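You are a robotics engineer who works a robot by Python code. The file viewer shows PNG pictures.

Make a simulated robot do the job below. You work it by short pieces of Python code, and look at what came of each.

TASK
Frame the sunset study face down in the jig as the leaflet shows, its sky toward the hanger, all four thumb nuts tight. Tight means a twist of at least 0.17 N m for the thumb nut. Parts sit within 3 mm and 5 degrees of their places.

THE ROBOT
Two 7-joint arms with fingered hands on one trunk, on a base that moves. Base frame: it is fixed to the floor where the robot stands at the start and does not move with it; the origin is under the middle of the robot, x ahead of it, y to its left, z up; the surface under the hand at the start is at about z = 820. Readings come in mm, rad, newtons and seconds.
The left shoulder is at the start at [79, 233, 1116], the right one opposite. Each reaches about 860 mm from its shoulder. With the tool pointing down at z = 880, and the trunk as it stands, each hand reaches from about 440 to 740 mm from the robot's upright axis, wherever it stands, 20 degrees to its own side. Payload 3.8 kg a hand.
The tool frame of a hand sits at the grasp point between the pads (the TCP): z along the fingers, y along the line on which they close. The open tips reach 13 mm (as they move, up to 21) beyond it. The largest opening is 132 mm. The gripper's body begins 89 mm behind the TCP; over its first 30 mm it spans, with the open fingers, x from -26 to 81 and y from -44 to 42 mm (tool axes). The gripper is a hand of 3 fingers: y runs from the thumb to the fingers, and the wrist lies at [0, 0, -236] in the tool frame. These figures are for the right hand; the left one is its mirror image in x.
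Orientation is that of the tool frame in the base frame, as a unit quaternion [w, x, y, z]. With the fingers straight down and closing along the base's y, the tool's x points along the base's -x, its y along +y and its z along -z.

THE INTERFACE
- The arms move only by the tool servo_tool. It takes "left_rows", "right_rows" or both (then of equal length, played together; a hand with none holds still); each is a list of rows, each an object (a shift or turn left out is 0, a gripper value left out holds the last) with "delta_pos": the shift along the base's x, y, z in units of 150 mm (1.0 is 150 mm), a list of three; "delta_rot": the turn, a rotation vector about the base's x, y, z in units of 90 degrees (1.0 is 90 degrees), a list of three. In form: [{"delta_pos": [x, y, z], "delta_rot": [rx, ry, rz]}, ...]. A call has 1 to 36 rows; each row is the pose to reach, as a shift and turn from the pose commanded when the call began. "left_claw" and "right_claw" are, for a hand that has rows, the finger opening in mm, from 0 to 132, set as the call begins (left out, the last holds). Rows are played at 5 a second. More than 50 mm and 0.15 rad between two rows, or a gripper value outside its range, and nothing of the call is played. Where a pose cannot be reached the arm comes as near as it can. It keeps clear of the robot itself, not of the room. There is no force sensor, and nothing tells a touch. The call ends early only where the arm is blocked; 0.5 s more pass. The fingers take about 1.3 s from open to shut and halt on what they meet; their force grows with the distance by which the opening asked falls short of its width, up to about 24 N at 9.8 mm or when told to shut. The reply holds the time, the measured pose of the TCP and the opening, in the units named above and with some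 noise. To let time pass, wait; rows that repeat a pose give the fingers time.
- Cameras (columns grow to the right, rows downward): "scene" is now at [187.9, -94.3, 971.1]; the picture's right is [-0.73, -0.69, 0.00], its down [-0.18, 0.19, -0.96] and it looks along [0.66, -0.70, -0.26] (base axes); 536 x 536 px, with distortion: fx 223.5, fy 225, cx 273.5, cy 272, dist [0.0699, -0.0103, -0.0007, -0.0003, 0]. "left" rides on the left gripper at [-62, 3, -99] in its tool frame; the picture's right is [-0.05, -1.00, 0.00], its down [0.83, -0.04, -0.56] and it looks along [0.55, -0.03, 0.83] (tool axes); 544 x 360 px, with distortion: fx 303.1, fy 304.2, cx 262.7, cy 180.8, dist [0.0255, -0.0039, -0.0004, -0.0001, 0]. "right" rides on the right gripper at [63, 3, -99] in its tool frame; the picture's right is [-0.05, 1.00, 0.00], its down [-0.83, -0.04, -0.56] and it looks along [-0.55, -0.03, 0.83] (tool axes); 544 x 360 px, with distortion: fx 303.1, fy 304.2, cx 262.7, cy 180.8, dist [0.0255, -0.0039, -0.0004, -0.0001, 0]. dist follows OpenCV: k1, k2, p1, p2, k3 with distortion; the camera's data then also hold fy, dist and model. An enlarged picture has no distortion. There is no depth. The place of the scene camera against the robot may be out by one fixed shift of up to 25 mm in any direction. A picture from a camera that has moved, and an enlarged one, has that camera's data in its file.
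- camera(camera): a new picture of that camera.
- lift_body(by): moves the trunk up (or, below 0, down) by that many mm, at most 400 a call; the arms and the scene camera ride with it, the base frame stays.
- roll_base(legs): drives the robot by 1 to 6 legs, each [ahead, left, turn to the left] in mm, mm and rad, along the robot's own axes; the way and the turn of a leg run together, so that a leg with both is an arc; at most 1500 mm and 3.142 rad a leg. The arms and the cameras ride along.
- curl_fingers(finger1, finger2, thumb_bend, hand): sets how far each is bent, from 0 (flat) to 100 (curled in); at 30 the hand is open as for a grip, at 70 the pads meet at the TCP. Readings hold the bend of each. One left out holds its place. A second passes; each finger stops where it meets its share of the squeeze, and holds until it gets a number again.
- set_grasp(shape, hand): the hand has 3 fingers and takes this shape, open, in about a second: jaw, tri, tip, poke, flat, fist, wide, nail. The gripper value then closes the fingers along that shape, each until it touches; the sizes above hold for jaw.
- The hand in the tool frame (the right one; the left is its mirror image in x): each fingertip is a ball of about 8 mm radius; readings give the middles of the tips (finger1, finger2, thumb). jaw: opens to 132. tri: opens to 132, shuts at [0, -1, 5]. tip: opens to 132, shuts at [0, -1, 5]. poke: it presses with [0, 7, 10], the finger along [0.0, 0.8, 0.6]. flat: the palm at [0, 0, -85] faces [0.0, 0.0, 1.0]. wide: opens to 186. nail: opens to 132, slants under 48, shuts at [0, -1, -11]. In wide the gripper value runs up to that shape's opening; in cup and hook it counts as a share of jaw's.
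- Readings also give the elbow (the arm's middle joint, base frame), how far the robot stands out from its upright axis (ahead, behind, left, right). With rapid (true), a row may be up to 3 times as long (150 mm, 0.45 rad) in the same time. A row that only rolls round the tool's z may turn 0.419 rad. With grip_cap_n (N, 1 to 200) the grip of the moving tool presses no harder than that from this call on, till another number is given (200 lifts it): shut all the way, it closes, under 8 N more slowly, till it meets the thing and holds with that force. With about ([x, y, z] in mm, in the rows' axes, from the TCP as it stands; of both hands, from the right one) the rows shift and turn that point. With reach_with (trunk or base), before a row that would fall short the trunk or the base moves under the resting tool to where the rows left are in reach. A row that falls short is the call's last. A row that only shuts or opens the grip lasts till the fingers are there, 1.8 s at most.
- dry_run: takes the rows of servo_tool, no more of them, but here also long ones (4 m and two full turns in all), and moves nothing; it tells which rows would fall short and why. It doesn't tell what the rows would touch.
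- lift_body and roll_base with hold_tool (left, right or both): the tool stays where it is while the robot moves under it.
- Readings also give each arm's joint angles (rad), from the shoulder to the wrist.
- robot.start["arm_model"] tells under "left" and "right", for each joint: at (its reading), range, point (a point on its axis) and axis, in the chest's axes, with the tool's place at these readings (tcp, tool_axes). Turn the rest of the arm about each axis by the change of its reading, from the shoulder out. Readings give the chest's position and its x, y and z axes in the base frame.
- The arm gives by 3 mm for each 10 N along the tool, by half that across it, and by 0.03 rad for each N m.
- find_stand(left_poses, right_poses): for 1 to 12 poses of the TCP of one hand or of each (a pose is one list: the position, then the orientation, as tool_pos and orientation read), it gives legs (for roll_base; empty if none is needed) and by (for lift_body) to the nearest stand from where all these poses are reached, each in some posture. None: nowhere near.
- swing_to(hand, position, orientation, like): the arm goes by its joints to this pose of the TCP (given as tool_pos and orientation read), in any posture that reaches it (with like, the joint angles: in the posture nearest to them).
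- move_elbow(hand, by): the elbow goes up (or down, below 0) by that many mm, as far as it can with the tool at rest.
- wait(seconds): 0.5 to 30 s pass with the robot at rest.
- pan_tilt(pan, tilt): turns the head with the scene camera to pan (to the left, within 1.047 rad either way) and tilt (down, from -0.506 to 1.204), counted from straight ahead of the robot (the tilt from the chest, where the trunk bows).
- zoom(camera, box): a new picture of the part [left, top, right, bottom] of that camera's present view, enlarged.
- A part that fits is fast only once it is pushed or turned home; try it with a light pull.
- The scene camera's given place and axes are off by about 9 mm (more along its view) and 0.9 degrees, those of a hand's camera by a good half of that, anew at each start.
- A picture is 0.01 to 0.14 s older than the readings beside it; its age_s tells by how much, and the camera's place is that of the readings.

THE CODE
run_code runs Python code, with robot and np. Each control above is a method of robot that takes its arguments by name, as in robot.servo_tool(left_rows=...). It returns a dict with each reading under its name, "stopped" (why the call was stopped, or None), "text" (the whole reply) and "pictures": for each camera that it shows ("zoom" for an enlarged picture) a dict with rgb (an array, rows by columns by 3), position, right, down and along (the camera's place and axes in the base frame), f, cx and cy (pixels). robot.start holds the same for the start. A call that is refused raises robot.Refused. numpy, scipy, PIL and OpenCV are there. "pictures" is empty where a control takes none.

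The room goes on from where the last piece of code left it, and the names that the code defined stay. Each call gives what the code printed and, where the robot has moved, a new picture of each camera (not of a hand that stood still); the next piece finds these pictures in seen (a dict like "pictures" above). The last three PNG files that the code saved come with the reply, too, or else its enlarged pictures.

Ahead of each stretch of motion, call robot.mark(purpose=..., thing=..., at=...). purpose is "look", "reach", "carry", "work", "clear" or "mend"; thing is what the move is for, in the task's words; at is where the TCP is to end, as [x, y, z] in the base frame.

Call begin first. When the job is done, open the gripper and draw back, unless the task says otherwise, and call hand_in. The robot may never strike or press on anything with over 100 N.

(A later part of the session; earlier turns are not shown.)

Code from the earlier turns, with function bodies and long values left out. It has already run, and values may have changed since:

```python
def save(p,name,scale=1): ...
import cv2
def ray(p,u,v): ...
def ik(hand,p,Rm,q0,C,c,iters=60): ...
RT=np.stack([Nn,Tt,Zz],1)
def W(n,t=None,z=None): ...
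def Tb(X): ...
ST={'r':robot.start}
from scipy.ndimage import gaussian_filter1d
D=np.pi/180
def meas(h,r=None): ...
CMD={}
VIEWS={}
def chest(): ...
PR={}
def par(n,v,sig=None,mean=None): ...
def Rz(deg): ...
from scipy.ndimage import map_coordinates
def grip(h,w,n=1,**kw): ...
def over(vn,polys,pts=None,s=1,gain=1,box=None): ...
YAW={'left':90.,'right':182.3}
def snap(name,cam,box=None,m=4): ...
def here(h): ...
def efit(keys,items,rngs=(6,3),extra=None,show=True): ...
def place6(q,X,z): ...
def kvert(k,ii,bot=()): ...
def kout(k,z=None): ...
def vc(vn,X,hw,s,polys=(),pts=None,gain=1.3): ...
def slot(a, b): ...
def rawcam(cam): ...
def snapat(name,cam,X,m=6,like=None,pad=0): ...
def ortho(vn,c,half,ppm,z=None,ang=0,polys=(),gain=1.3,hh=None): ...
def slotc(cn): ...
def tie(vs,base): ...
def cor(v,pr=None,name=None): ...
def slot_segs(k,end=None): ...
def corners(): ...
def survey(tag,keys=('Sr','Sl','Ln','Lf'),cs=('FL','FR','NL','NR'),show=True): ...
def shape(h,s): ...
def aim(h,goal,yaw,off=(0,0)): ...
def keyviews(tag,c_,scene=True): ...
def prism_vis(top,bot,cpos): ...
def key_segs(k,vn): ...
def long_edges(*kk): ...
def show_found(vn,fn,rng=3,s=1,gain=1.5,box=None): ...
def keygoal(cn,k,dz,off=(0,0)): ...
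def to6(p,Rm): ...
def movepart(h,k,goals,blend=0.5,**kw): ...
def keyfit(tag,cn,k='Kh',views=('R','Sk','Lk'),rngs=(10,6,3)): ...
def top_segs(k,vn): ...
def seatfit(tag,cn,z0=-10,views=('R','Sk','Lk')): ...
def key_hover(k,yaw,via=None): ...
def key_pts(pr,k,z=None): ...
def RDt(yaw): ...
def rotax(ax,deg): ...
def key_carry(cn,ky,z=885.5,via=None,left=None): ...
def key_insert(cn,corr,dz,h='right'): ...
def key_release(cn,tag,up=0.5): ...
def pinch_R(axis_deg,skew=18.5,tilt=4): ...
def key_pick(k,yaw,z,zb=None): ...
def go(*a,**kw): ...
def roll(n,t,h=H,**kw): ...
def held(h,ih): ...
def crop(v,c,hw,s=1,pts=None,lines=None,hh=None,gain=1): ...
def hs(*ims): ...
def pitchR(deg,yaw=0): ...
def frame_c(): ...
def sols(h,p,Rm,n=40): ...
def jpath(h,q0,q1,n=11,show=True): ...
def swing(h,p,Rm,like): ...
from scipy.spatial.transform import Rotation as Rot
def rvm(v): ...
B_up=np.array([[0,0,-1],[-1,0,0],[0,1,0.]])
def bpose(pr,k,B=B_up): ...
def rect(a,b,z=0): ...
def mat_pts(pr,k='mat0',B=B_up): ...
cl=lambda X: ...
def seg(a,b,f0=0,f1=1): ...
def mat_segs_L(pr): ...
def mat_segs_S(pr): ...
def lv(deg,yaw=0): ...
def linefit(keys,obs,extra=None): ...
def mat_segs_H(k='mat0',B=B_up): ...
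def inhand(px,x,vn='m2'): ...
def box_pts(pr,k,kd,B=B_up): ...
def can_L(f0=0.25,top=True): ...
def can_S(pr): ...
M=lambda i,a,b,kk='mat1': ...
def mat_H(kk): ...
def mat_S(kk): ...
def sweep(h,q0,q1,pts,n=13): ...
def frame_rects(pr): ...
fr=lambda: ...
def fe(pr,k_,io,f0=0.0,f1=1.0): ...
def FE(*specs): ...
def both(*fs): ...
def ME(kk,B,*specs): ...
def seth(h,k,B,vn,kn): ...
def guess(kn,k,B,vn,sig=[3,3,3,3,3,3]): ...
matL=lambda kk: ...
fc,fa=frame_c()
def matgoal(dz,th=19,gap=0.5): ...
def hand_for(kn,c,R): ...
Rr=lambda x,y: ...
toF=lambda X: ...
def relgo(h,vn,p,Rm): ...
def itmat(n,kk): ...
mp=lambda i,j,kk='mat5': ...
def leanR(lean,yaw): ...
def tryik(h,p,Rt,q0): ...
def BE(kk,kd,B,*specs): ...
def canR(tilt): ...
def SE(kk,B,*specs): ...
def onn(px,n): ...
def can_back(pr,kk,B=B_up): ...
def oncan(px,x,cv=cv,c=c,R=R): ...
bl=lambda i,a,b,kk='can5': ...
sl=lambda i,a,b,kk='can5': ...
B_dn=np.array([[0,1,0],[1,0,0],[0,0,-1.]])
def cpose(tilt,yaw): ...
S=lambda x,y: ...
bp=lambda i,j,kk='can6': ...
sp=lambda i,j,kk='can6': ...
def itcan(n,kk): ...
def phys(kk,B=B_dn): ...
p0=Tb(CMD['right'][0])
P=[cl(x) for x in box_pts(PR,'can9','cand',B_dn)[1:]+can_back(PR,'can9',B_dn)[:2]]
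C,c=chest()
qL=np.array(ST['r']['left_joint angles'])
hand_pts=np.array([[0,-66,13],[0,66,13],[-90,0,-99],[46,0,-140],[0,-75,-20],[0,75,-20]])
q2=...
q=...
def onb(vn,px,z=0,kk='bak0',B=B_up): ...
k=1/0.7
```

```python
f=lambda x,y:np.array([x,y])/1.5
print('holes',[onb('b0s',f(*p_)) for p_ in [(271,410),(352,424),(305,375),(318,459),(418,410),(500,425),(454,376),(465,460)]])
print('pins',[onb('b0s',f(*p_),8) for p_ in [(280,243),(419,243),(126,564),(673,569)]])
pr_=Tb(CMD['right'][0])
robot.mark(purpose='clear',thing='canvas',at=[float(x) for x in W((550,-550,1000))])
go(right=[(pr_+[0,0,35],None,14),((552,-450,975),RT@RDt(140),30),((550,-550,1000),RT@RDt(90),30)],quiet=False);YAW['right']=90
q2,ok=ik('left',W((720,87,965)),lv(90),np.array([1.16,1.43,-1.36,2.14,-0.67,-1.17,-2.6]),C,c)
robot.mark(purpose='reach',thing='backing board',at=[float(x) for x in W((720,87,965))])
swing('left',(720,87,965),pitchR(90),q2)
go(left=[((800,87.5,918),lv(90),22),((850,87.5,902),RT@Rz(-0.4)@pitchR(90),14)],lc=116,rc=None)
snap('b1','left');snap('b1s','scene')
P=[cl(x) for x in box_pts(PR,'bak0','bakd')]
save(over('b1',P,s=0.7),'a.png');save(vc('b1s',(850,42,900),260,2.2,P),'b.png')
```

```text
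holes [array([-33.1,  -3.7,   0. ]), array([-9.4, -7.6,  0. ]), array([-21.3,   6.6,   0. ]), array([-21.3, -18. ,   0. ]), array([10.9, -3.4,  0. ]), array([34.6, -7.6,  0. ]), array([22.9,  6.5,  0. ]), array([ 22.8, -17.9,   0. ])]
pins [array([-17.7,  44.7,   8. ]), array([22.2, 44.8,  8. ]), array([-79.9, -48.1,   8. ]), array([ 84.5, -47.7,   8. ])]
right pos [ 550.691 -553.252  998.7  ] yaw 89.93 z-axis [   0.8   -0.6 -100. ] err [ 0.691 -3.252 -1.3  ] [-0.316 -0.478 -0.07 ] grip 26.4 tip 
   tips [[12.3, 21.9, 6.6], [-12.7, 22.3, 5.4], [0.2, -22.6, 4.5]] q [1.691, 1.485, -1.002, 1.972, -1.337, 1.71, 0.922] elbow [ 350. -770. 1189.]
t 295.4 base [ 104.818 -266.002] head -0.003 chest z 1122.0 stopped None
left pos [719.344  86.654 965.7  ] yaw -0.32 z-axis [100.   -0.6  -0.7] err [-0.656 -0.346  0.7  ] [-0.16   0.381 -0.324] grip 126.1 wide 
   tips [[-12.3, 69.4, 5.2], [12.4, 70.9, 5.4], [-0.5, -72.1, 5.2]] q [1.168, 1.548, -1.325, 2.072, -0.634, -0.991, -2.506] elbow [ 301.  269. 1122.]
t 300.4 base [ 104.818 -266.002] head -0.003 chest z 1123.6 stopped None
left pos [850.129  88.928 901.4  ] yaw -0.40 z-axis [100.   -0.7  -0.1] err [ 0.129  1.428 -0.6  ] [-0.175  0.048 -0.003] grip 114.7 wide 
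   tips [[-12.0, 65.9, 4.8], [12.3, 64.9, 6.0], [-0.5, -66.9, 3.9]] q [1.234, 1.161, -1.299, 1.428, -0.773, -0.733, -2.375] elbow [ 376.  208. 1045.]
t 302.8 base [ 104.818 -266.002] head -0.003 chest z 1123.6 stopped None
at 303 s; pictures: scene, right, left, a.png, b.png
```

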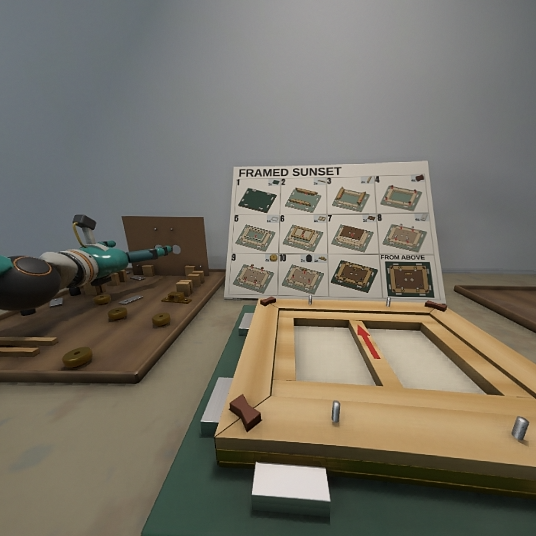

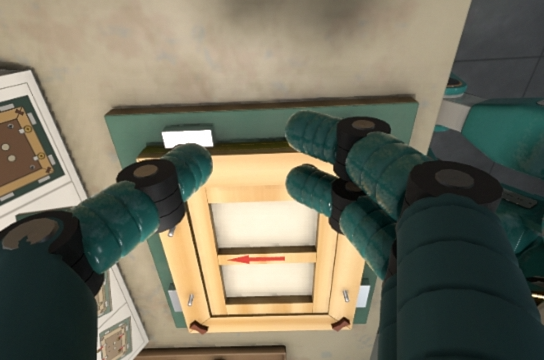

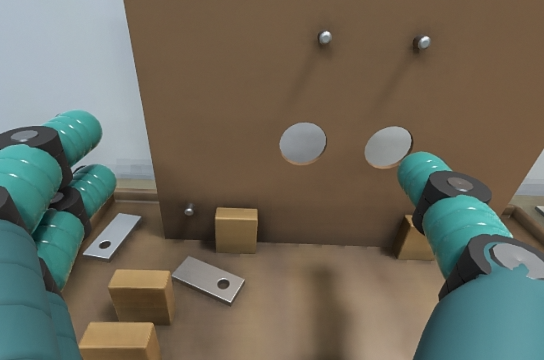

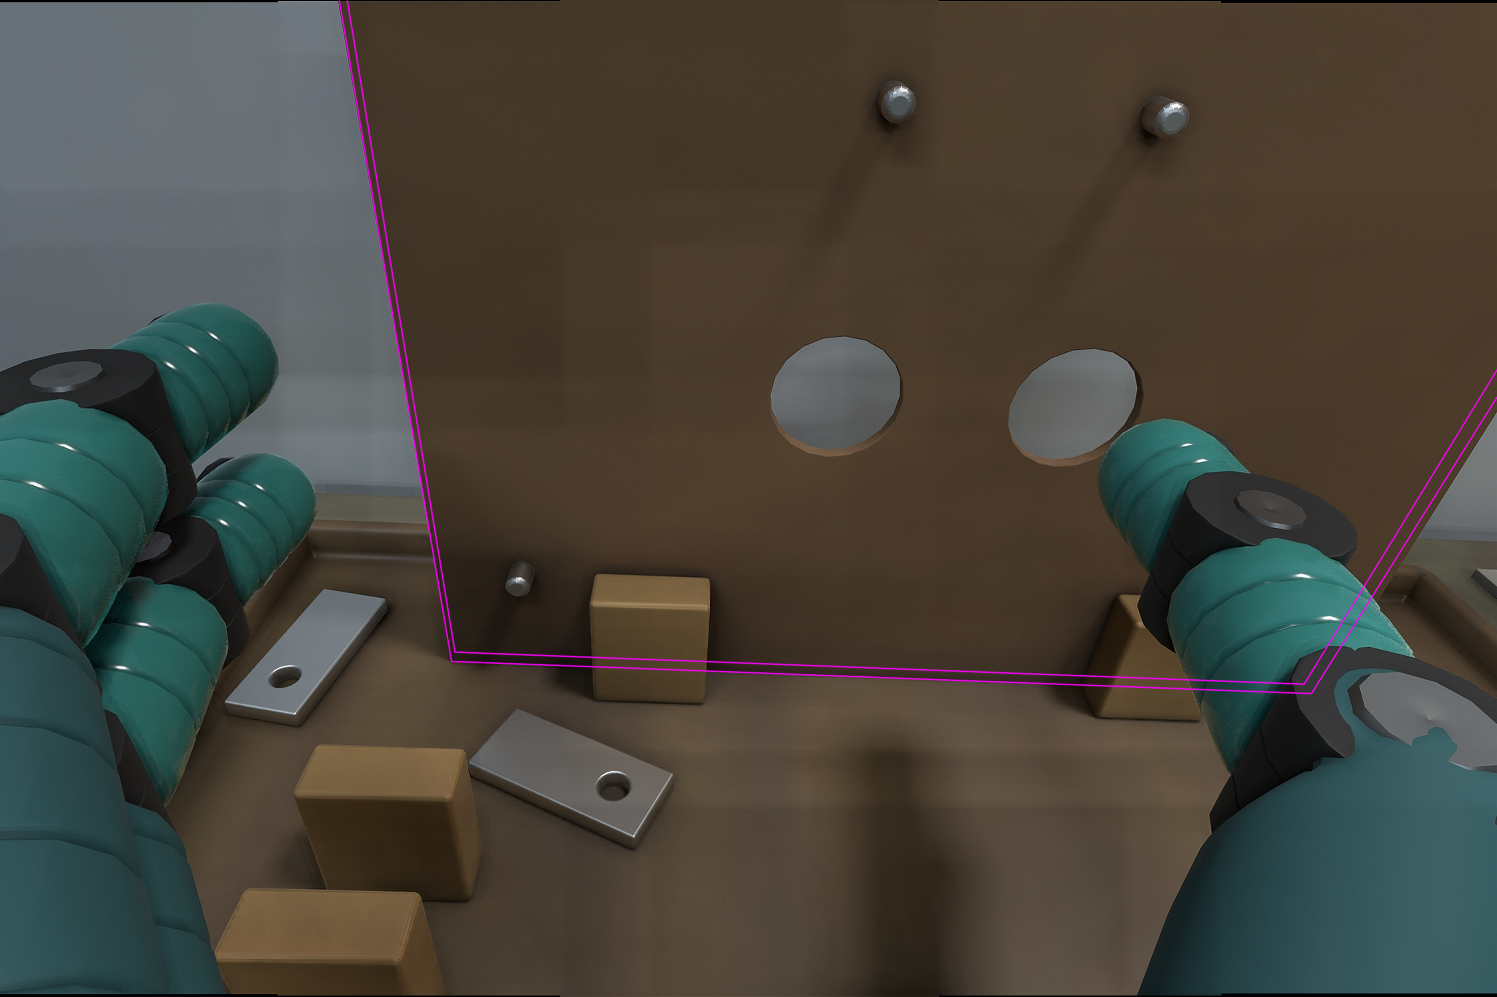

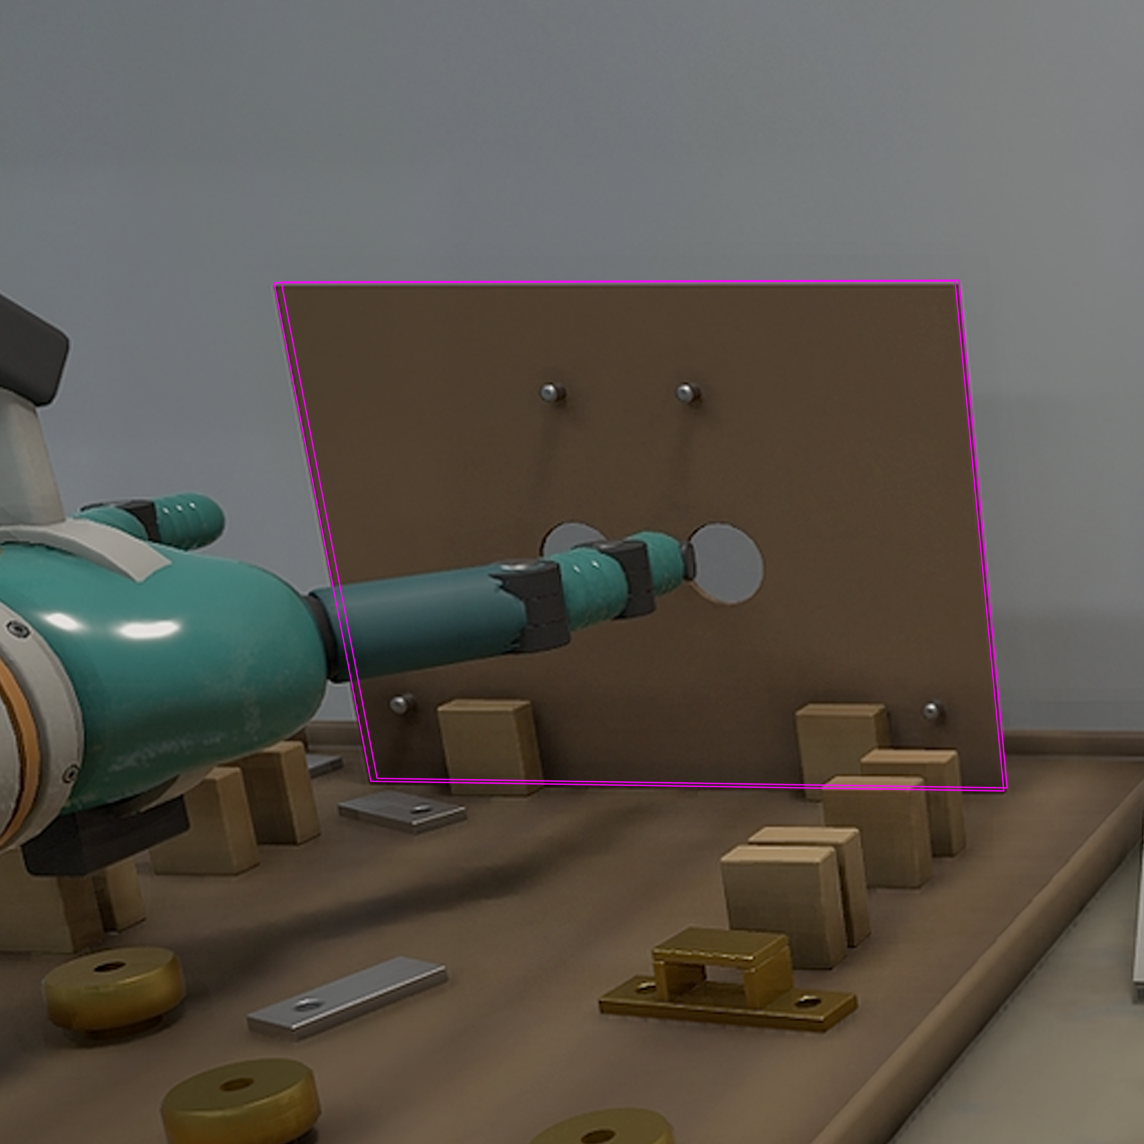

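```python
TC={}
for h in ('left','right'):
    A=[];Bm=[]
    for n,v in VIEWS.items():
        if v.get('cam')!=h or 'r' not in v: continue
        try: p,Rm=meas(h,v['r'])
        except Exception: continue
        a=np.array(v['along']);a/=np.linalg.norm(a);rr=np.array(v['right']);rr=rr-a*(a@rr);rr/=np.linalg.norm(rr)
        A.append(Rm.T@(np.array(v['position'])-p));Bm.append(Rm.T@np.stack([rr,np.cross(a,rr),a],1))
    A=np.array(A);med=np.median(A,0);ok=np.linalg.norm(A-med,axis=1)<4
    TC[h]=(A[ok].mean(0),Rot.from_matrix(np.array(Bm)[ok]).mean().as_matrix());print(h,ok.sum(),len(A),TC[h][0],A[ok].std(0),TC[h][1].round(4))
def camtool(h,pr=None):
    d=(pr or PR)['cal_'+h];return TC[h][0]+TC[h][1]@d[3:],TC[h][1]@cv2.Rodrigues(d[:3].copy())[0]
def truepose(vn,pr=None):
    cv=cor(vn,pr);o,Rct=camtool(VIEWS[vn]['cam'],pr);Rm=cv['R']@Rct.T;return cv['position']-Rm@o,Rm
def tipT(r,h,i,pr):
    T=np.array(r[h+'_fingertips'][i],float);T[0]=np.round(T[0]/12)*12
    return T+[0,-np.sign(T[1])*pr['tipm'][1],pr['tipm'][2]]
def tip_px(vn,i,angs):
    v=VIEWS[vn];h=v['cam'];o,Rct=camtool(h);X=Rct.T@(tipT(v['r'],h,i,PR)-o);c=X[:2]/X[2]*v['f']+[v['cx'],v['cy']]
    u=X/np.linalg.norm(X);e1=np.cross([0,1,0],u);e1/=np.linalg.norm(e1);e2=np.cross(u,e1)
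    im=cv2.GaussianBlur(v['rgb'].astype(np.float32),(0,0),0.8);out=[]
    for a in angs:
        s=np.arange(4.5,11.5,0.03);Q=X+s[:,None]*(np.cos(a*D)*e1+np.sin(a*D)*e2);pts=Q[:,:2]/Q[:,2:]*v['f']+[v['cx'],v['cy']]
        if pts.min()<2 or pts[:,0].max()>im.shape[1]-3: continue
        col=np.stack([map_coordinates(im[...,k],[pts[:,1],pts[:,0]],order=1) for k in range(3)],1)
        ch=(col[:,1]-col[:,0])/(col.sum(1)+10)
        g=-gaussian_filter1d(np.gradient(ch),3)
        j=g.argmax()
        if 3<j<len(s)-4 and ch[:j].mean()-ch[j:].mean()>0.08: out.append(pts[j])
    return np.array(out)
TED2=[]
for vn in ('m2','m3','m4','m6','m7','c0','c6','c7','b1'):
    for i,angs in ((0,range(-90,31,10)),(1,range(-60,31,10)),(2,range(150,271,10))):
        e=tip_px(vn,i,angs)
        if len(e)>5: TED2.append((vn,i,e))
def rest2(pr,T=None):
    out=[]
    for vn,i,e in (T or TED2):
        v=VIEWS[vn];h=v['cam'];o,Rct=camtool(h,pr);X=Rct.T@(tipT(v['r'],h,i,pr)-o)
        d=np.c_[(e-[v['cx'],v['cy']])/v['f'],np.ones(len(e))];d/=np.linalg.norm(d,axis=1)[:,None]
        out.append((np.linalg.norm(np.cross(d,X),axis=1)-pr['tipm'][0])/1.2)
    return np.concatenate(out)
for t_ in TED2: r_=rest2(PR,[t_])*1.2;print(t_[0],t_[1],len(t_[2]),r_[[0,len(r_)//2,-1]].round(1))
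save(crop(VIEWS['b1'],(1070,600),1070,0.7,pts=np.vstack([e for vn,i,e in TED2 if vn=='b1']),hh=300),'a.png')
```

```text
left 79 79 [-63.481   3.643 -99.9  ] [0.887 0.962 0.884] [[-0.051  0.83   0.555]
 [-0.999 -0.042 -0.028]
 [ 0.    -0.556  0.831]]
right 53 53 [ 63.016   3.181 -99.043] [0.824 0.843 0.724] [[-0.052 -0.831 -0.555]
 [ 0.999 -0.043 -0.029]
 [ 0.    -0.555  0.832]]
m2 0 13 [ 0.1 -0.9 -0.7]
m2 1 10 [ 0.2 -0.2 -0.5]
m2 2 13 [-0.3 -0.1  1.5]
m3 0 13 [ 0.  -0.1  0.3]
m3 1 10 [0.3 0.2 0.1]
m3 2 13 [-0.1  0.3  1.6]
m4 0 13 [-0.4  3.4 -0.8]
m4 1 10 [ 0.2 -0.1 -0.2]
m4 2 13 [0.  0.5 1.6]
m6 0 13 [-1.3 -0.7 -0.2]
m6 1 10 [-0.1 -0.4 -0.3]
m7 1 10 [-0.3 -0.7 -0.4]
m7 2 13 [-0.4 -1.2 -1.8]
c0 0 13 [-0.8 -1.8 -1.3]
c0 1 10 [ 0.1  0.3 -0.1]
c0 2 13 [-0.1  0.   1.2]
c6 0 13 [ 0.1 -0.2 -0.4]
c6 1 7 [0.5 0.5 3.1]
c6 2 6 [3.2 1.  1.5]
c7 0 13 [ 3.7 -0.9 -0.9]
c7 1 10 [ 0.3 -0.5 -0.6]
c7 2 13 [-0.4 -0.5  0.7]
b1 0 13 [ 0.1 -0.1 -0.6]
b1 1 10 [-0.7 -1.2 -1.4]
b1 2 13 [-0.3 -0.2  1.2]
at 303 s; pictures: a.png
```

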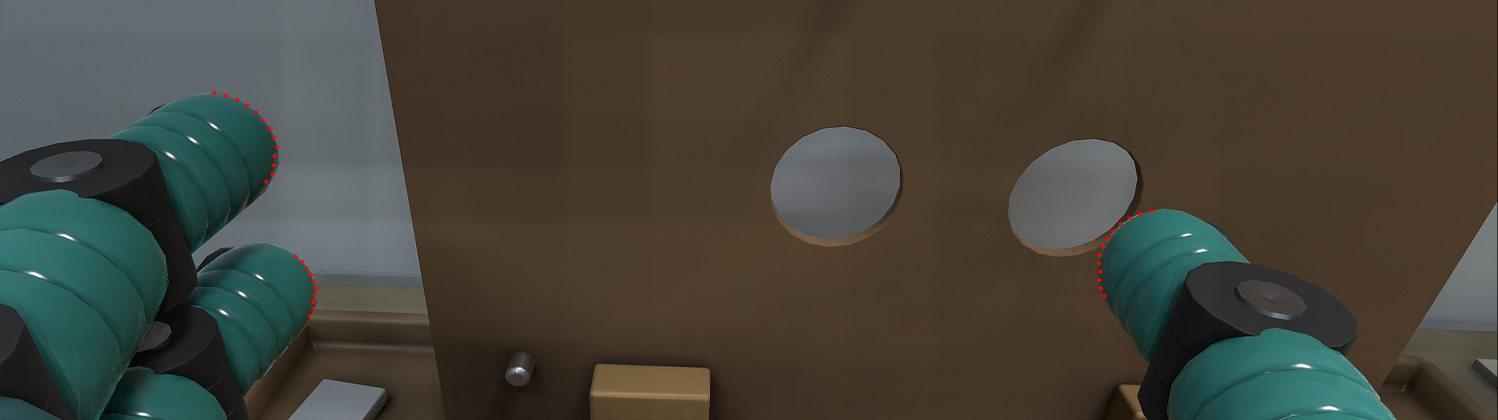

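```python
def circ(c,R,r,a0=0,a1=360,n=16):
    a=np.radians(np.linspace(a0,a1,n+1));X=np.c_[r*np.cos(a),r*np.sin(a),0*a]@R.T+c;return X
def csegs(X): return list(zip(X[:-1],X[1:]))
par('bakh',[22,-5,12],[0.5,0.5,0.3])
def holes(pr,kk,B,z=0,a0=0,a1=360,n=16):
    c,R=bpose(pr,kk,B);h=pr['bakh'];return [circ(c+R@np.array([s*h[0],h[1],z]),R,h[2],a0,a1,n) for s in (-1,1)]
PR['v_b1s']=PR['v_c8s'].copy()
itb=[('b1',both(BE('bak0','bakd',B_up,(0,0,3,0.02,0.85),(0,1,2,0.25,0.45),(0,0,1,0.02,0.14),(0,0,1,0.35,0.7)),lambda pr:sum([csegs(X) for X in holes(pr,'bak0',B_up,0,30,170,6)+holes(pr,'bak0',B_up,-3,215,290,3)],[]))),
     ('b1s',BE('bak0','bakd',B_up,(0,0,3,0.5,1),(1,1,2,0.05,1),(0,2,3,0,1)))]
k=1/0.7
linefit(['v_b1'],[('b1',lambda pr:tuple(box_pts(pr,'bak0','bakd')[0][[1,2]]),np.array([(1495,415),(1385,598)])*k),('b1',lambda pr:tuple(box_pts(pr,'bak0','bakd')[0][[0,3]]),np.array([(338,3),(451,660)])*k),('b1',lambda pr:tuple(box_pts(pr,'bak0','bakd')[0][[0,1]]),np.array([(455,662),(1075,686)])*k)])
IT2=[('m0',mat_segs_L),('m0s',mat_segs_S),('m2',mat_segs_H()),('m2s',mat_segs_S),
 ('m6',FE(('Ln','i'),('Ln','o',0.15,1),('Sl','i',0,0.3),('Sl','o',0,0.3),('Sr','i',0,0.7),('Sr','o',0.2,0.7))),
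 ('m7',FE(('Lf','i',0.2,0.8),('Lf','o',0.55,0.8),('Sr','i',0.05,0.95))),
 ('m10',FE(('Sr','i'),('Sr','o',0.2,0.8),('Ln','i',0,0.45),('Lf','i',0,0.45))),('m11',FE(('Sr','i'),('Sr','o',0.2,0.8),('Ln','i',0,0.45),('Lf','i',0,0.45))),
 ('c7',FE(('Sl','i'),('Sl','o'),('Ln','o'),('Lf','o',0.4,1))),('c8',FE(('Sl','i'),('Sl','o'),('Ln','o'),('Lf','o',0.4,1))),
 ('c0',both(BE('can0','cand',B_up,(0,2,3,0,0.8),(1,2,3,0,0.8),(0,1,2,0.3,1),(0,0,1,0.2,0.8)),BE('bak0','bakd',B_up,(1,2,3,0.35,0.8),(1,2,3,0,0.12),(0,1,2,0.55,1)))),
 ('m4',both(BE('can0','cand',B_up,(0,0,3,0.25,0.98),(0,1,2,0.6,0.98),(0,0,1,0.15,0.85),(1,3,2,0,1)),BE('bak0','bakd',B_up,(1,3,2,0,1),(0,0,3,0.93,1),(0,1,2,0.93,1)))),
 ('c0s',both(BE('can0','cand',B_up,(0,0,3,0.25,1),(0,1,2,0.25,1),(0,2,3,0,0.4),(0,0,1,0.2,0.75)),BE('bak0','bakd',B_up,(1,1,2,0.05,1)),FE(('Ln','i',0.1,1),('Ln','o',0.3,1),('Sl','i'),('Sl','o'))))]+itb
old=PR['cal_left'].copy()
keys=['cal_left','mat0','can0','bak0','bakh']+['v_'+n for n in dict.fromkeys(n for n,_ in IT2)]
efit(keys,IT2,rngs=(5,3),extra=[lambda pr:rest2(pr)*0.5])
print(old,PR['cal_left']);print(np.array([PR[k_] for k_ in keys if k_.startswith('v_')]).round(3))
p,Rm=truepose('b1');cb,Rb=bpose(PR,'bak0')
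print('hand',p,'hole in hand',Rm.T@(cb+Rb@np.array([22,PR['bakh'][1],0])-p),'edge in hand',Rm.T@(cb+Rb@np.array([-100,PR['bakh'][1],0])-p))
save(over('b1',[cl(x) for x in box_pts(PR,'bak0','bakd')]+holes(PR,'bak0',B_up),s=0.7),'a.png')
```

```text
[('v_b1', array([ 0.001, -0.002,  0.001, -0.151,  0.318,  1.884]))] res [-2.9  3.8 -0.3  0.1 -0.8  0.4]
[('m0', 215, 0.48), ('m0s', 136, 0.24), ('m2', 118, 0.24), ('m2s', 129, 0.23), ('m6', 150, 0.26), ('m7', 75, 0.01), ('m10', 100, 0.03), ('m11', 100, 0.02), ('c7', 100, 0.23), ('c8', 100, 0.22), ('c0', 158, 0.26), ('m4', 139, 0.19), ('c0s', 206, 0.24), ('b1', 285, 0.29), ('b1s', 62, 0.02)]
cal_left [-0.001  0.002  0.004  4.075  0.389  1.312] +- [0.001 0.001 0.001 0.196 0.223 0.239]
mat0 [764.611  41.786 900.085   0.008   0.063  -0.386] +- [0.479 0.472 0.467 0.06  0.082 0.089]
can0 [819.824  42.169 900.283   0.032   0.131  -0.402] +- [0.382 0.277 0.337 0.064 0.067 0.063]
bak0 [890.458  41.706 900.312   0.052   0.018  -0.351] +- [0.412 0.292 0.347 0.061 0.125 0.074]
bakh [22.008 -5.089 12.305] +- [0.029 0.14  0.021]
[0.001 0.004 0.002 3.652 0.554 0.293] [-0.001  0.002  0.004  4.075  0.389  1.312]
[[-0.001  0.001 -0.001  0.523  0.954 -0.144]
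 [ 0.     0.    -0.     0.228 -0.01   0.14 ]
 [ 0.    -0.     0.001 -0.622 -0.591 -0.292]
 [ 0.     0.     0.     0.081 -0.101  0.377]
 [ 0.     0.    -0.     0.053 -1.829 -0.938]
 [ 0.001  0.    -0.     0.301 -0.615 -0.188]
 [ 0.002  0.    -0.     0.695 -1.16  -0.063]
 [ 0.     0.001  0.     0.3   -0.825  0.761]
 [-0.001  0.    -0.001  0.08   0.927 -0.146]
 [-0.001 -0.    -0.    -0.008  0.906 -0.098]
 [-0.    -0.    -0.     0.317  0.069  1.275]
 [ 0.001 -0.     0.    -1.034 -0.068 -0.031]
 [ 0.001 -0.     0.001  0.672 -0.349 -0.307]
 [-0.    -0.     0.001 -0.427  0.41   0.33 ]
 [ 0.001  0.     0.     0.109 -0.272 -0.062]]
hand [851.288  88.86  902.129] hole in hand [  7.215 -68.864  39.483] edge in hand [ 6.548 53.134 39.443]
at 303 s; pictures: a.png
```

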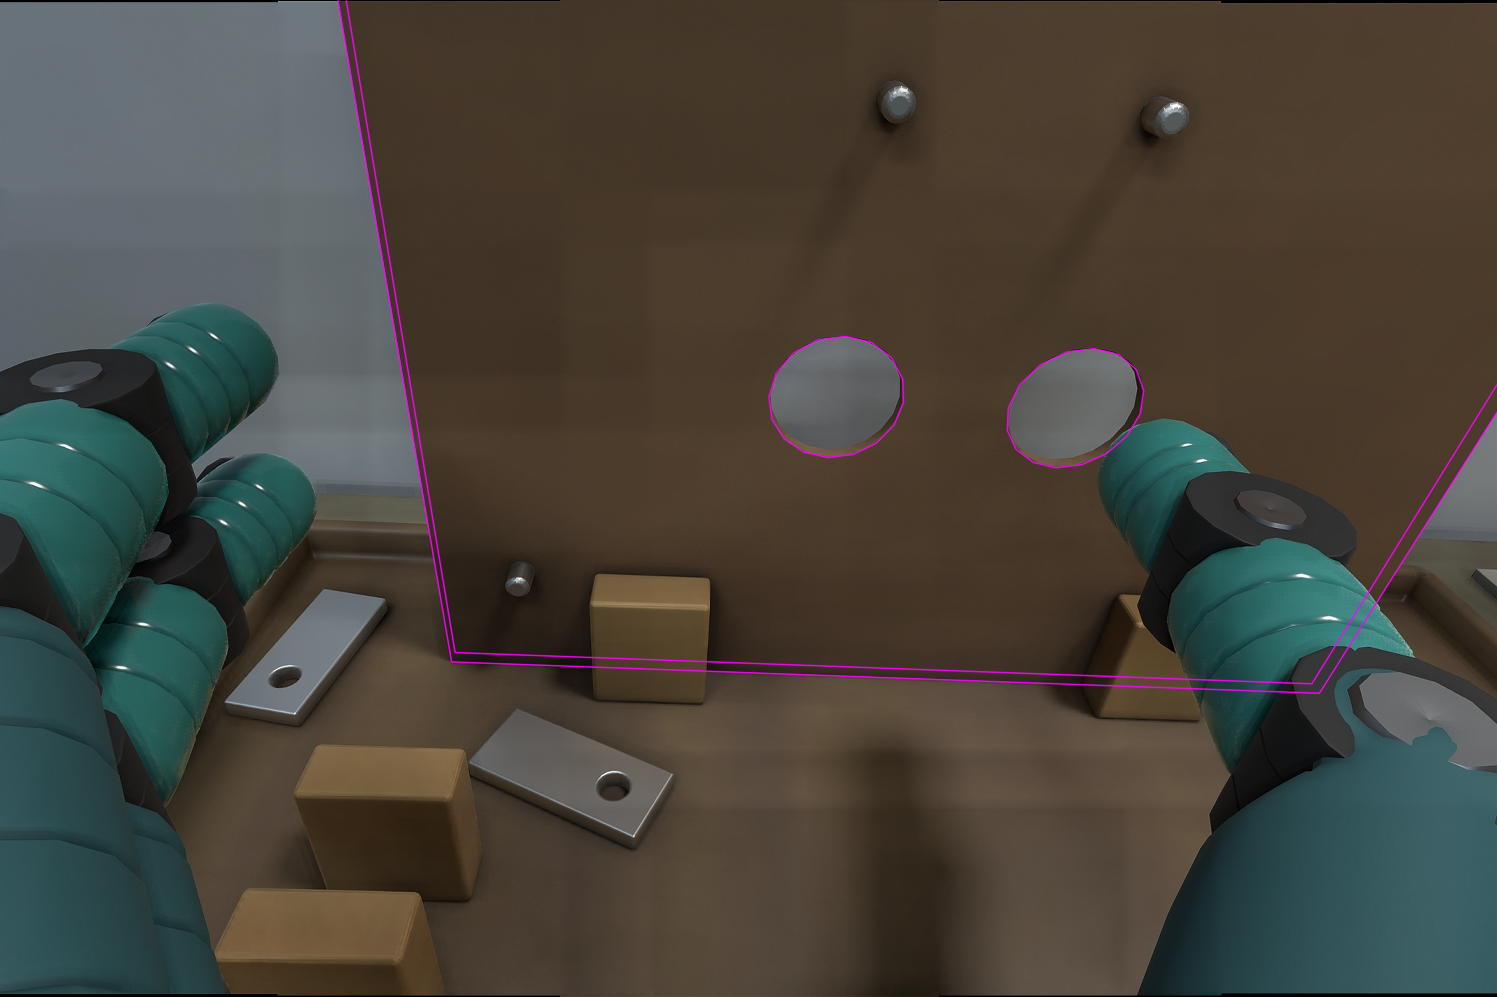

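```python
p,Rm=truepose('b1');cb,Rb=bpose(PR,'bak0')
Rh=Rb@B_up.T@pitchR(88.5)
ph=cb+Rb@np.array([22,PR['bakh'][1],0])-Rh@np.array([0,-67.6,-0.5])
pc,Rw=relgo('left','b1',ph,Rh);print(pc)
robot.mark(purpose='reach',thing='backing board',at=[float(x) for x in W(pc)])
go(left=[(pc+[-22,0,0],Rw,7),(pc,Rw,5)])
snap('b2','left');snap('b2s','scene')
P=[cl(x) for x in box_pts(PR,'bak0','bakd')]+holes(PR,'bak0',B_up)
save(over('b2',P,s=0.7),'a.png');save(vc('b2s',(880,42,900),180,3.2),'b.png')
```

```text
[889.947  85.947 895.122]
left pos [890.486  85.043 894.9  ] yaw -0.34 z-axis [100.   -0.6  -2.4] err [ 0.538 -0.903 -0.222] [-0.18  -0.129  0.046] grip 114.7 wide 
   tips [[-12.0, 65.9, 4.8], [12.3, 64.9, 6.0], [-0.5, -66.9, 3.9]] q [1.288, 1.052, -1.295, 1.216, -0.801, -0.616, -2.339] elbow [ 401.  180. 1034.]
t 305.1 base [ 104.818 -266.002] head -0.003 chest z 1123.6 stopped None
at 305 s; pictures: scene, left, a.png, b.png
```

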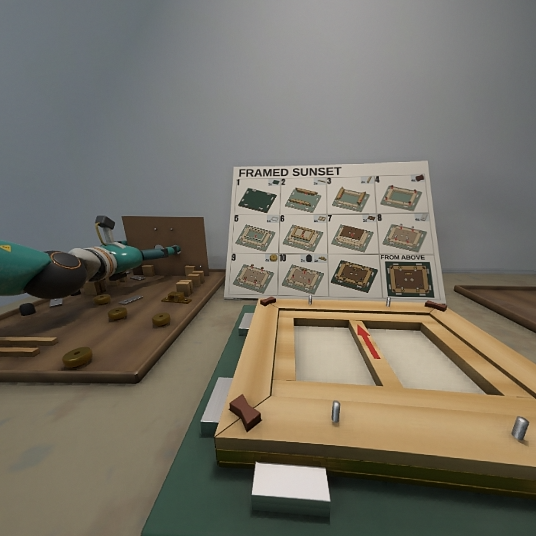

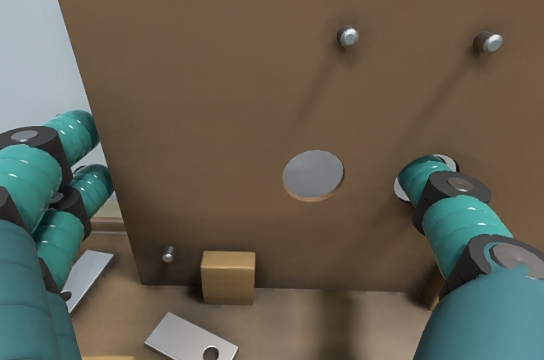

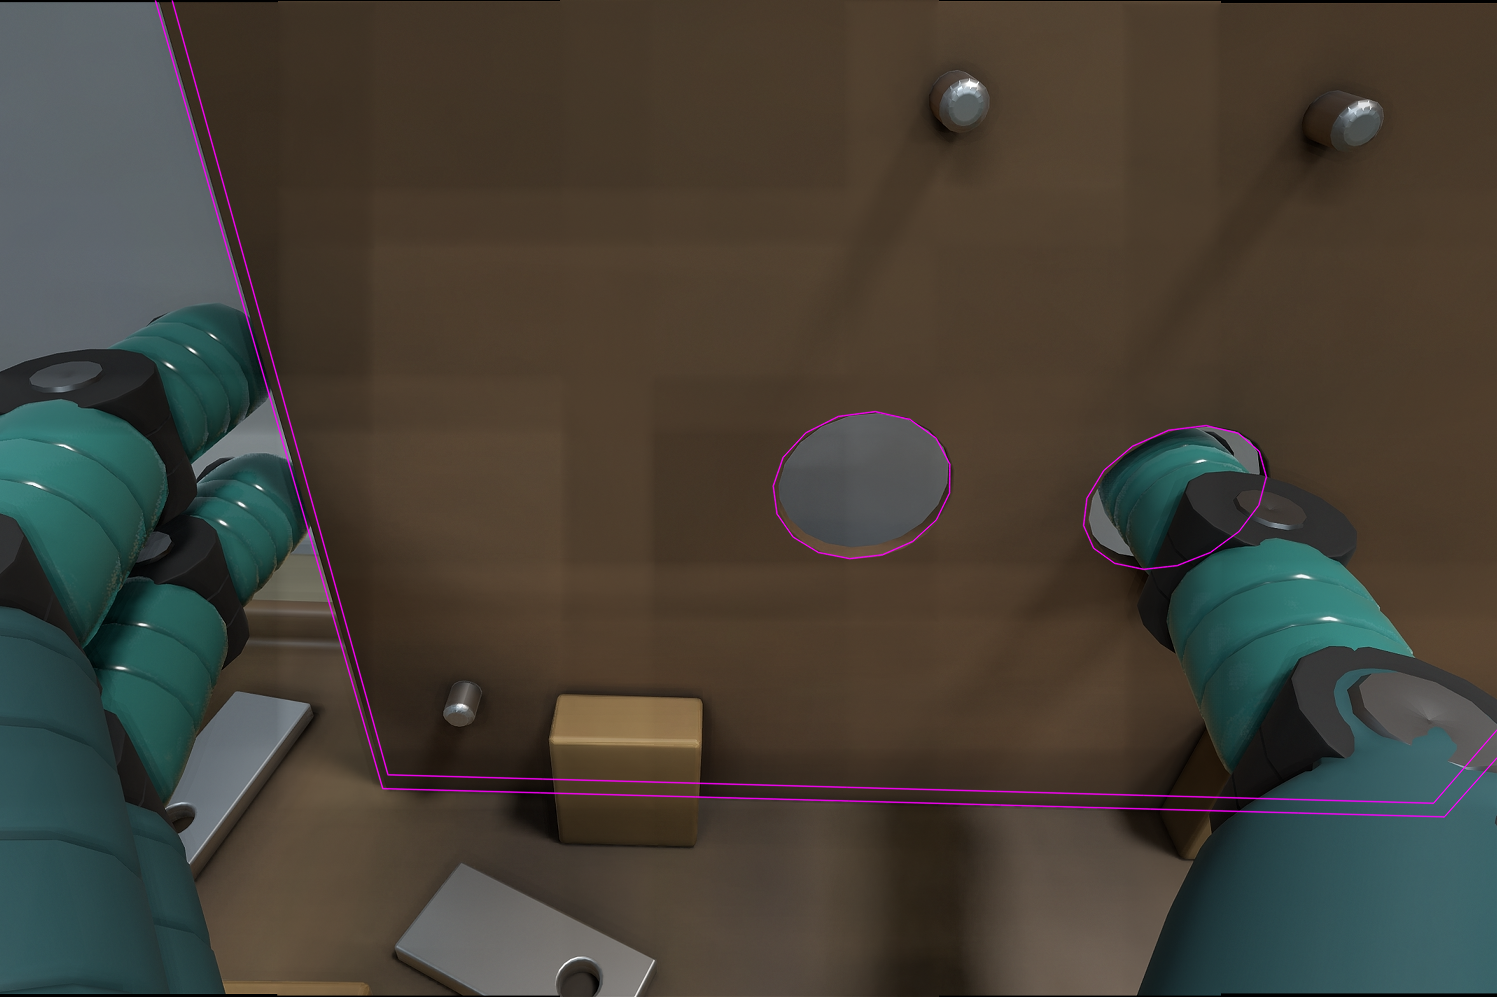

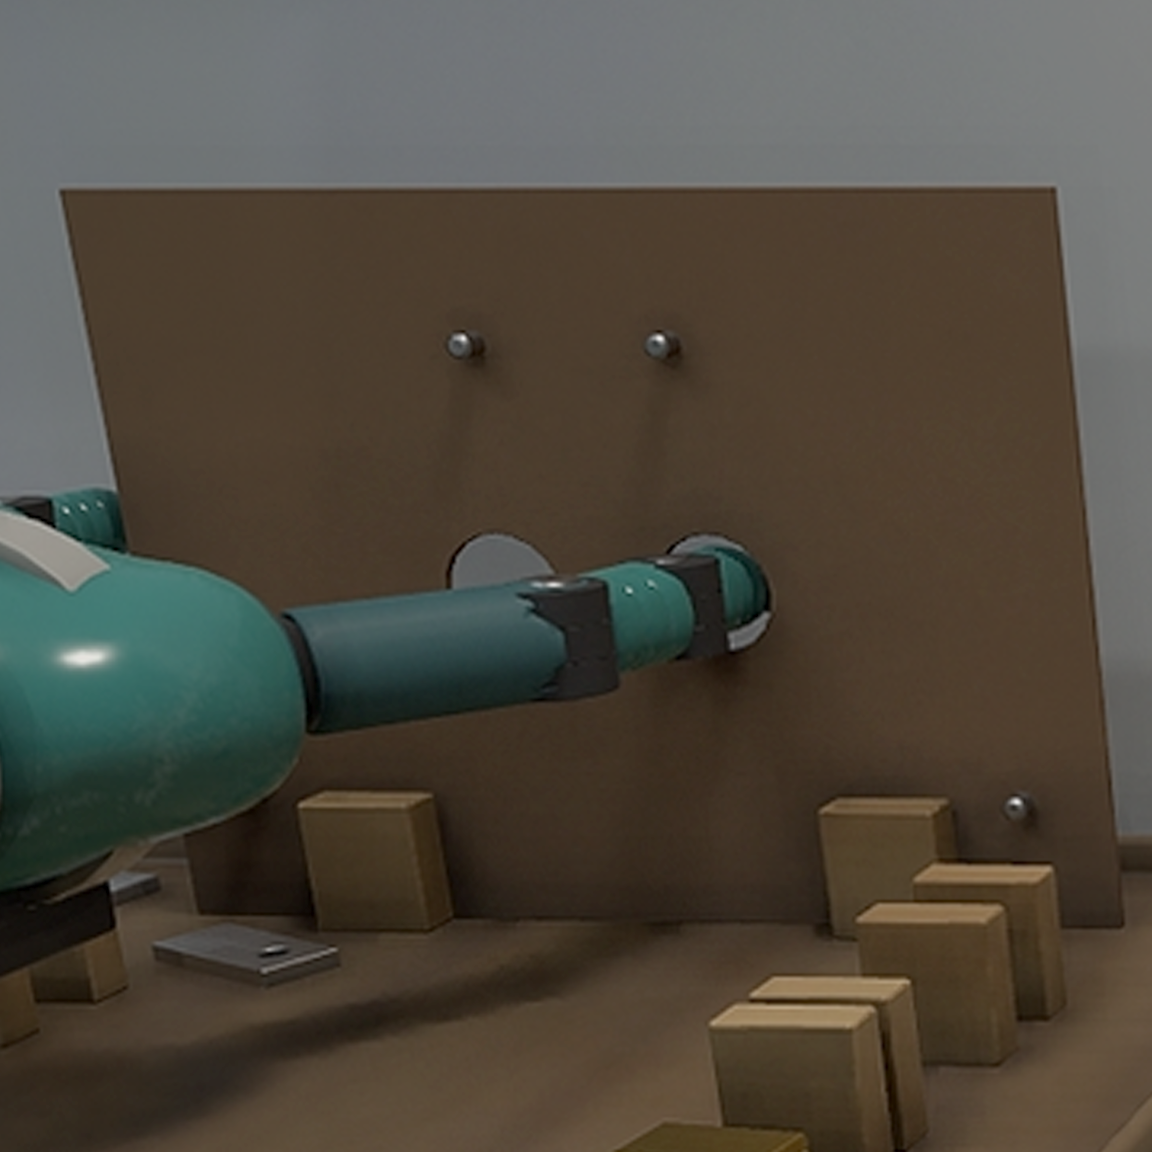

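```python
grip('left',95,3,grip_cap_n=18)
w=ST['r']['left_grip_width'];p0=Tb(CMD['left'][0])
if 103<w<112:
    robot.mark(purpose='carry',thing='backing board',at=[float(x) for x in W(p0+[0,0,36])])
    go(left=[(p0+[0,0,8],None,4),(p0+[0,0,36],None,9)])
snap('b3','left');snap('b3s','scene')
save(VIEWS['b3']['rgb'],'a.png',0.7);save(vc('b3s',(880,42,920),200,2.8),'b.png')
```

```text
left pos [890.644  85.437 894.9  ] yaw -0.66 z-axis [100.   -1.1  -2.1] err [ 0.697 -0.509 -0.222] [-0.152 -0.287 -0.272] grip 104.6 wide 
   tips [[-12.7, 58.9, 6.2], [11.7, 58.6, 6.1], [0.9, -61.7, 4.8]] q [1.286, 1.054, -1.293, 1.215, -0.808, -0.613, -2.332] elbow [ 399.  181. 1036.]
t 306.3 base [ 104.818 -266.002] head -0.003 chest z 1123.6 stopped None
left pos [889.664  87.737 932.1  ] yaw -0.42 z-axis [100.   -0.7  -2.4] err [-0.284  1.79   0.978] [-0.101 -0.113 -0.035] grip 95.3 wide 
   tips [[-11.8, 53.6, 5.6], [12.3, 54.2, 6.1], [0.7, -60.0, 3.8]] q [1.335, 1.121, -1.3, 1.306, -0.684, -0.613, -2.433] elbow [ 398.  193. 1055.]
t 308.2 base [ 104.818 -266.002] head -0.003 chest z 1123.6 stopped None
at 308 s; pictures: scene, left, a.png, b.png
```

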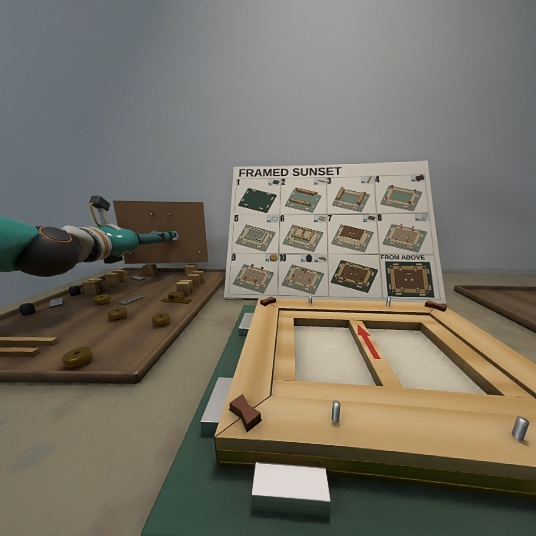

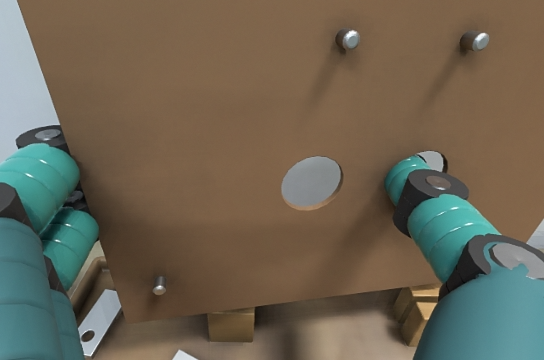

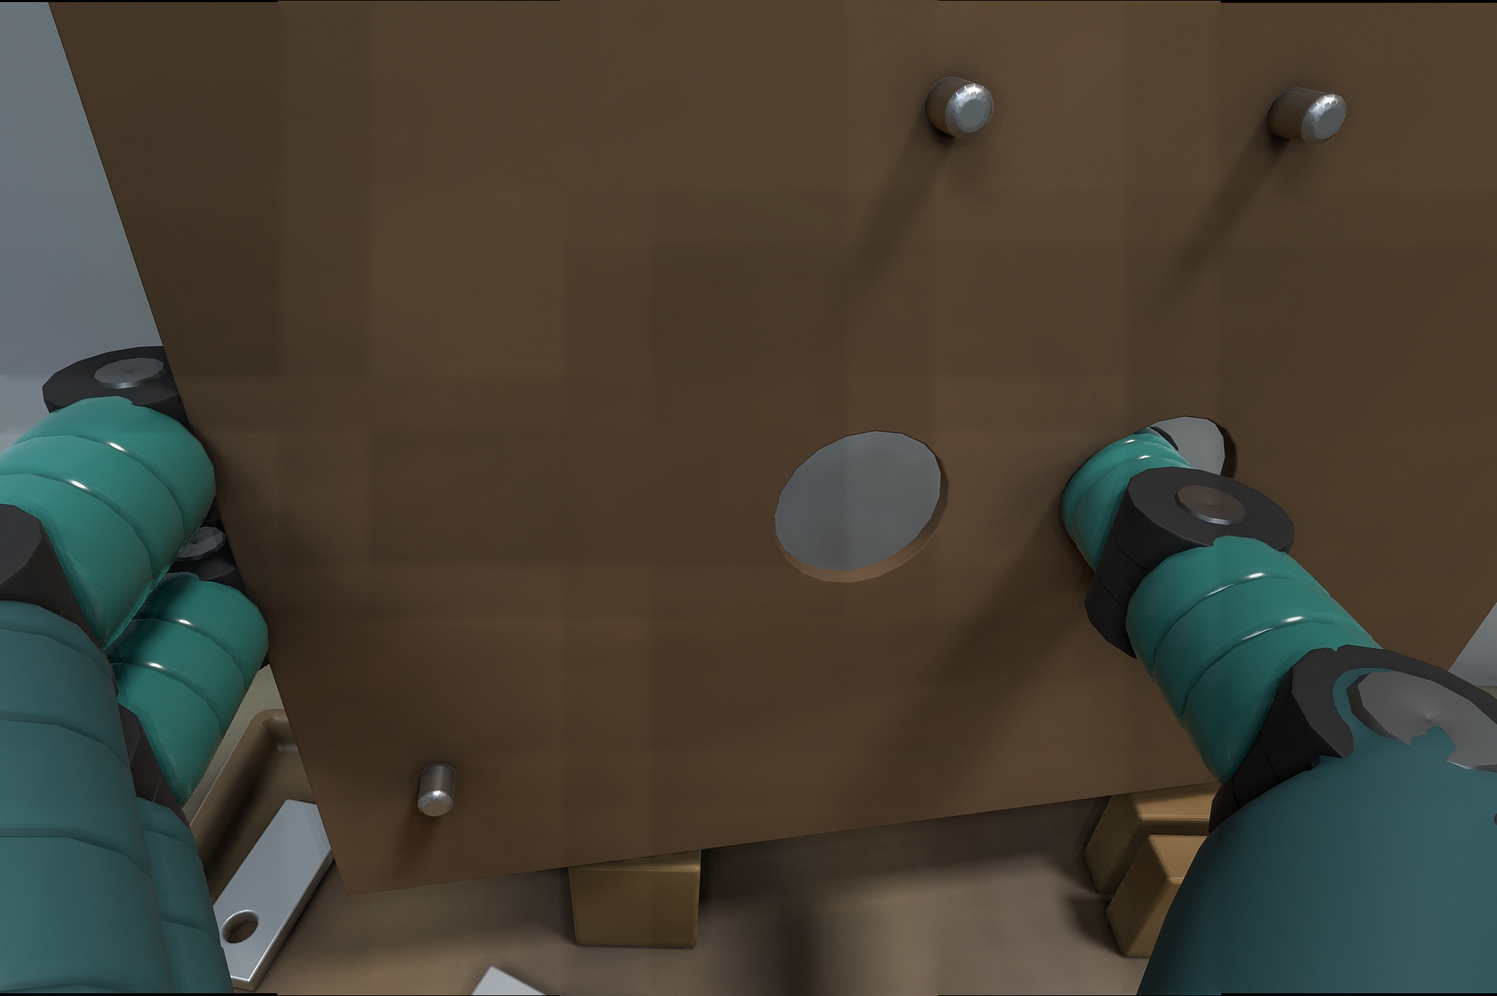

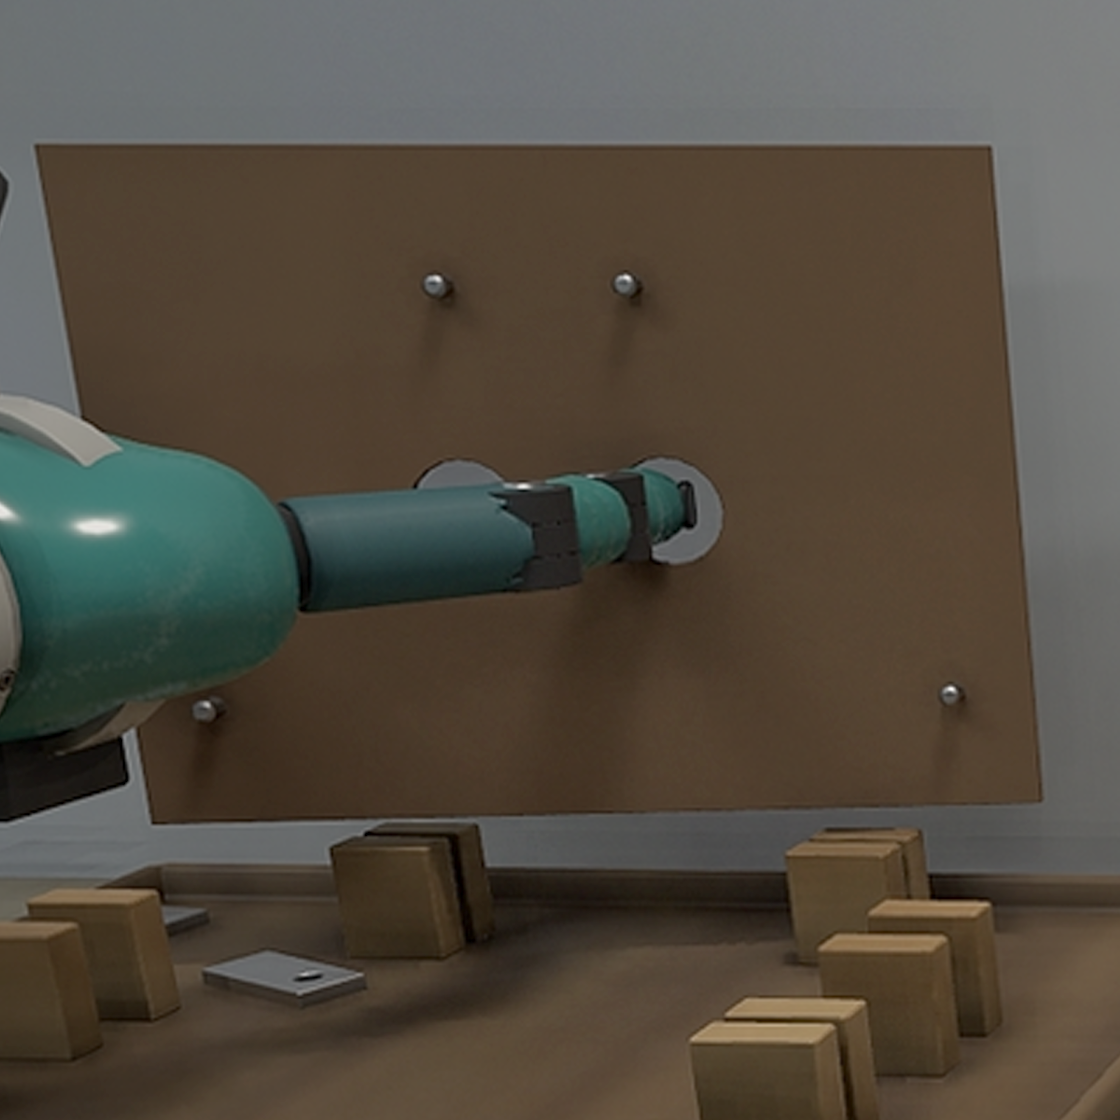

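```python
grip('left',60,4,grip_cap_n=10)
snap('b4','left');snap('b4s','scene')
save(VIEWS['b4']['rgb'],'a.png',0.7);save(vc('b4s',(880,42,920),200,2.8),'b.png')
print(ST['r']['left_bend'])
```

```text
left pos [889.716  87.868 932.2  ] yaw -0.25 z-axis [100.   -0.4  -2.2] err [-0.231  1.921  1.078] [-0.083 -0.193  0.14 ] grip 97.1 wide 
   tips [[-12.2, 56.3, 5.6], [11.6, 55.7, 5.7], [0.7, -60.0, 3.8]] q [1.335, 1.121, -1.3, 1.306, -0.684, -0.613, -2.433] elbow [ 398.  193. 1055.]
t 309.1 base [ 104.818 -266.002] head -0.003 chest z 1123.6 stopped None
[41.0, 41.0, 41.0]
at 309 s; pictures: scene, a.png, b.png
```

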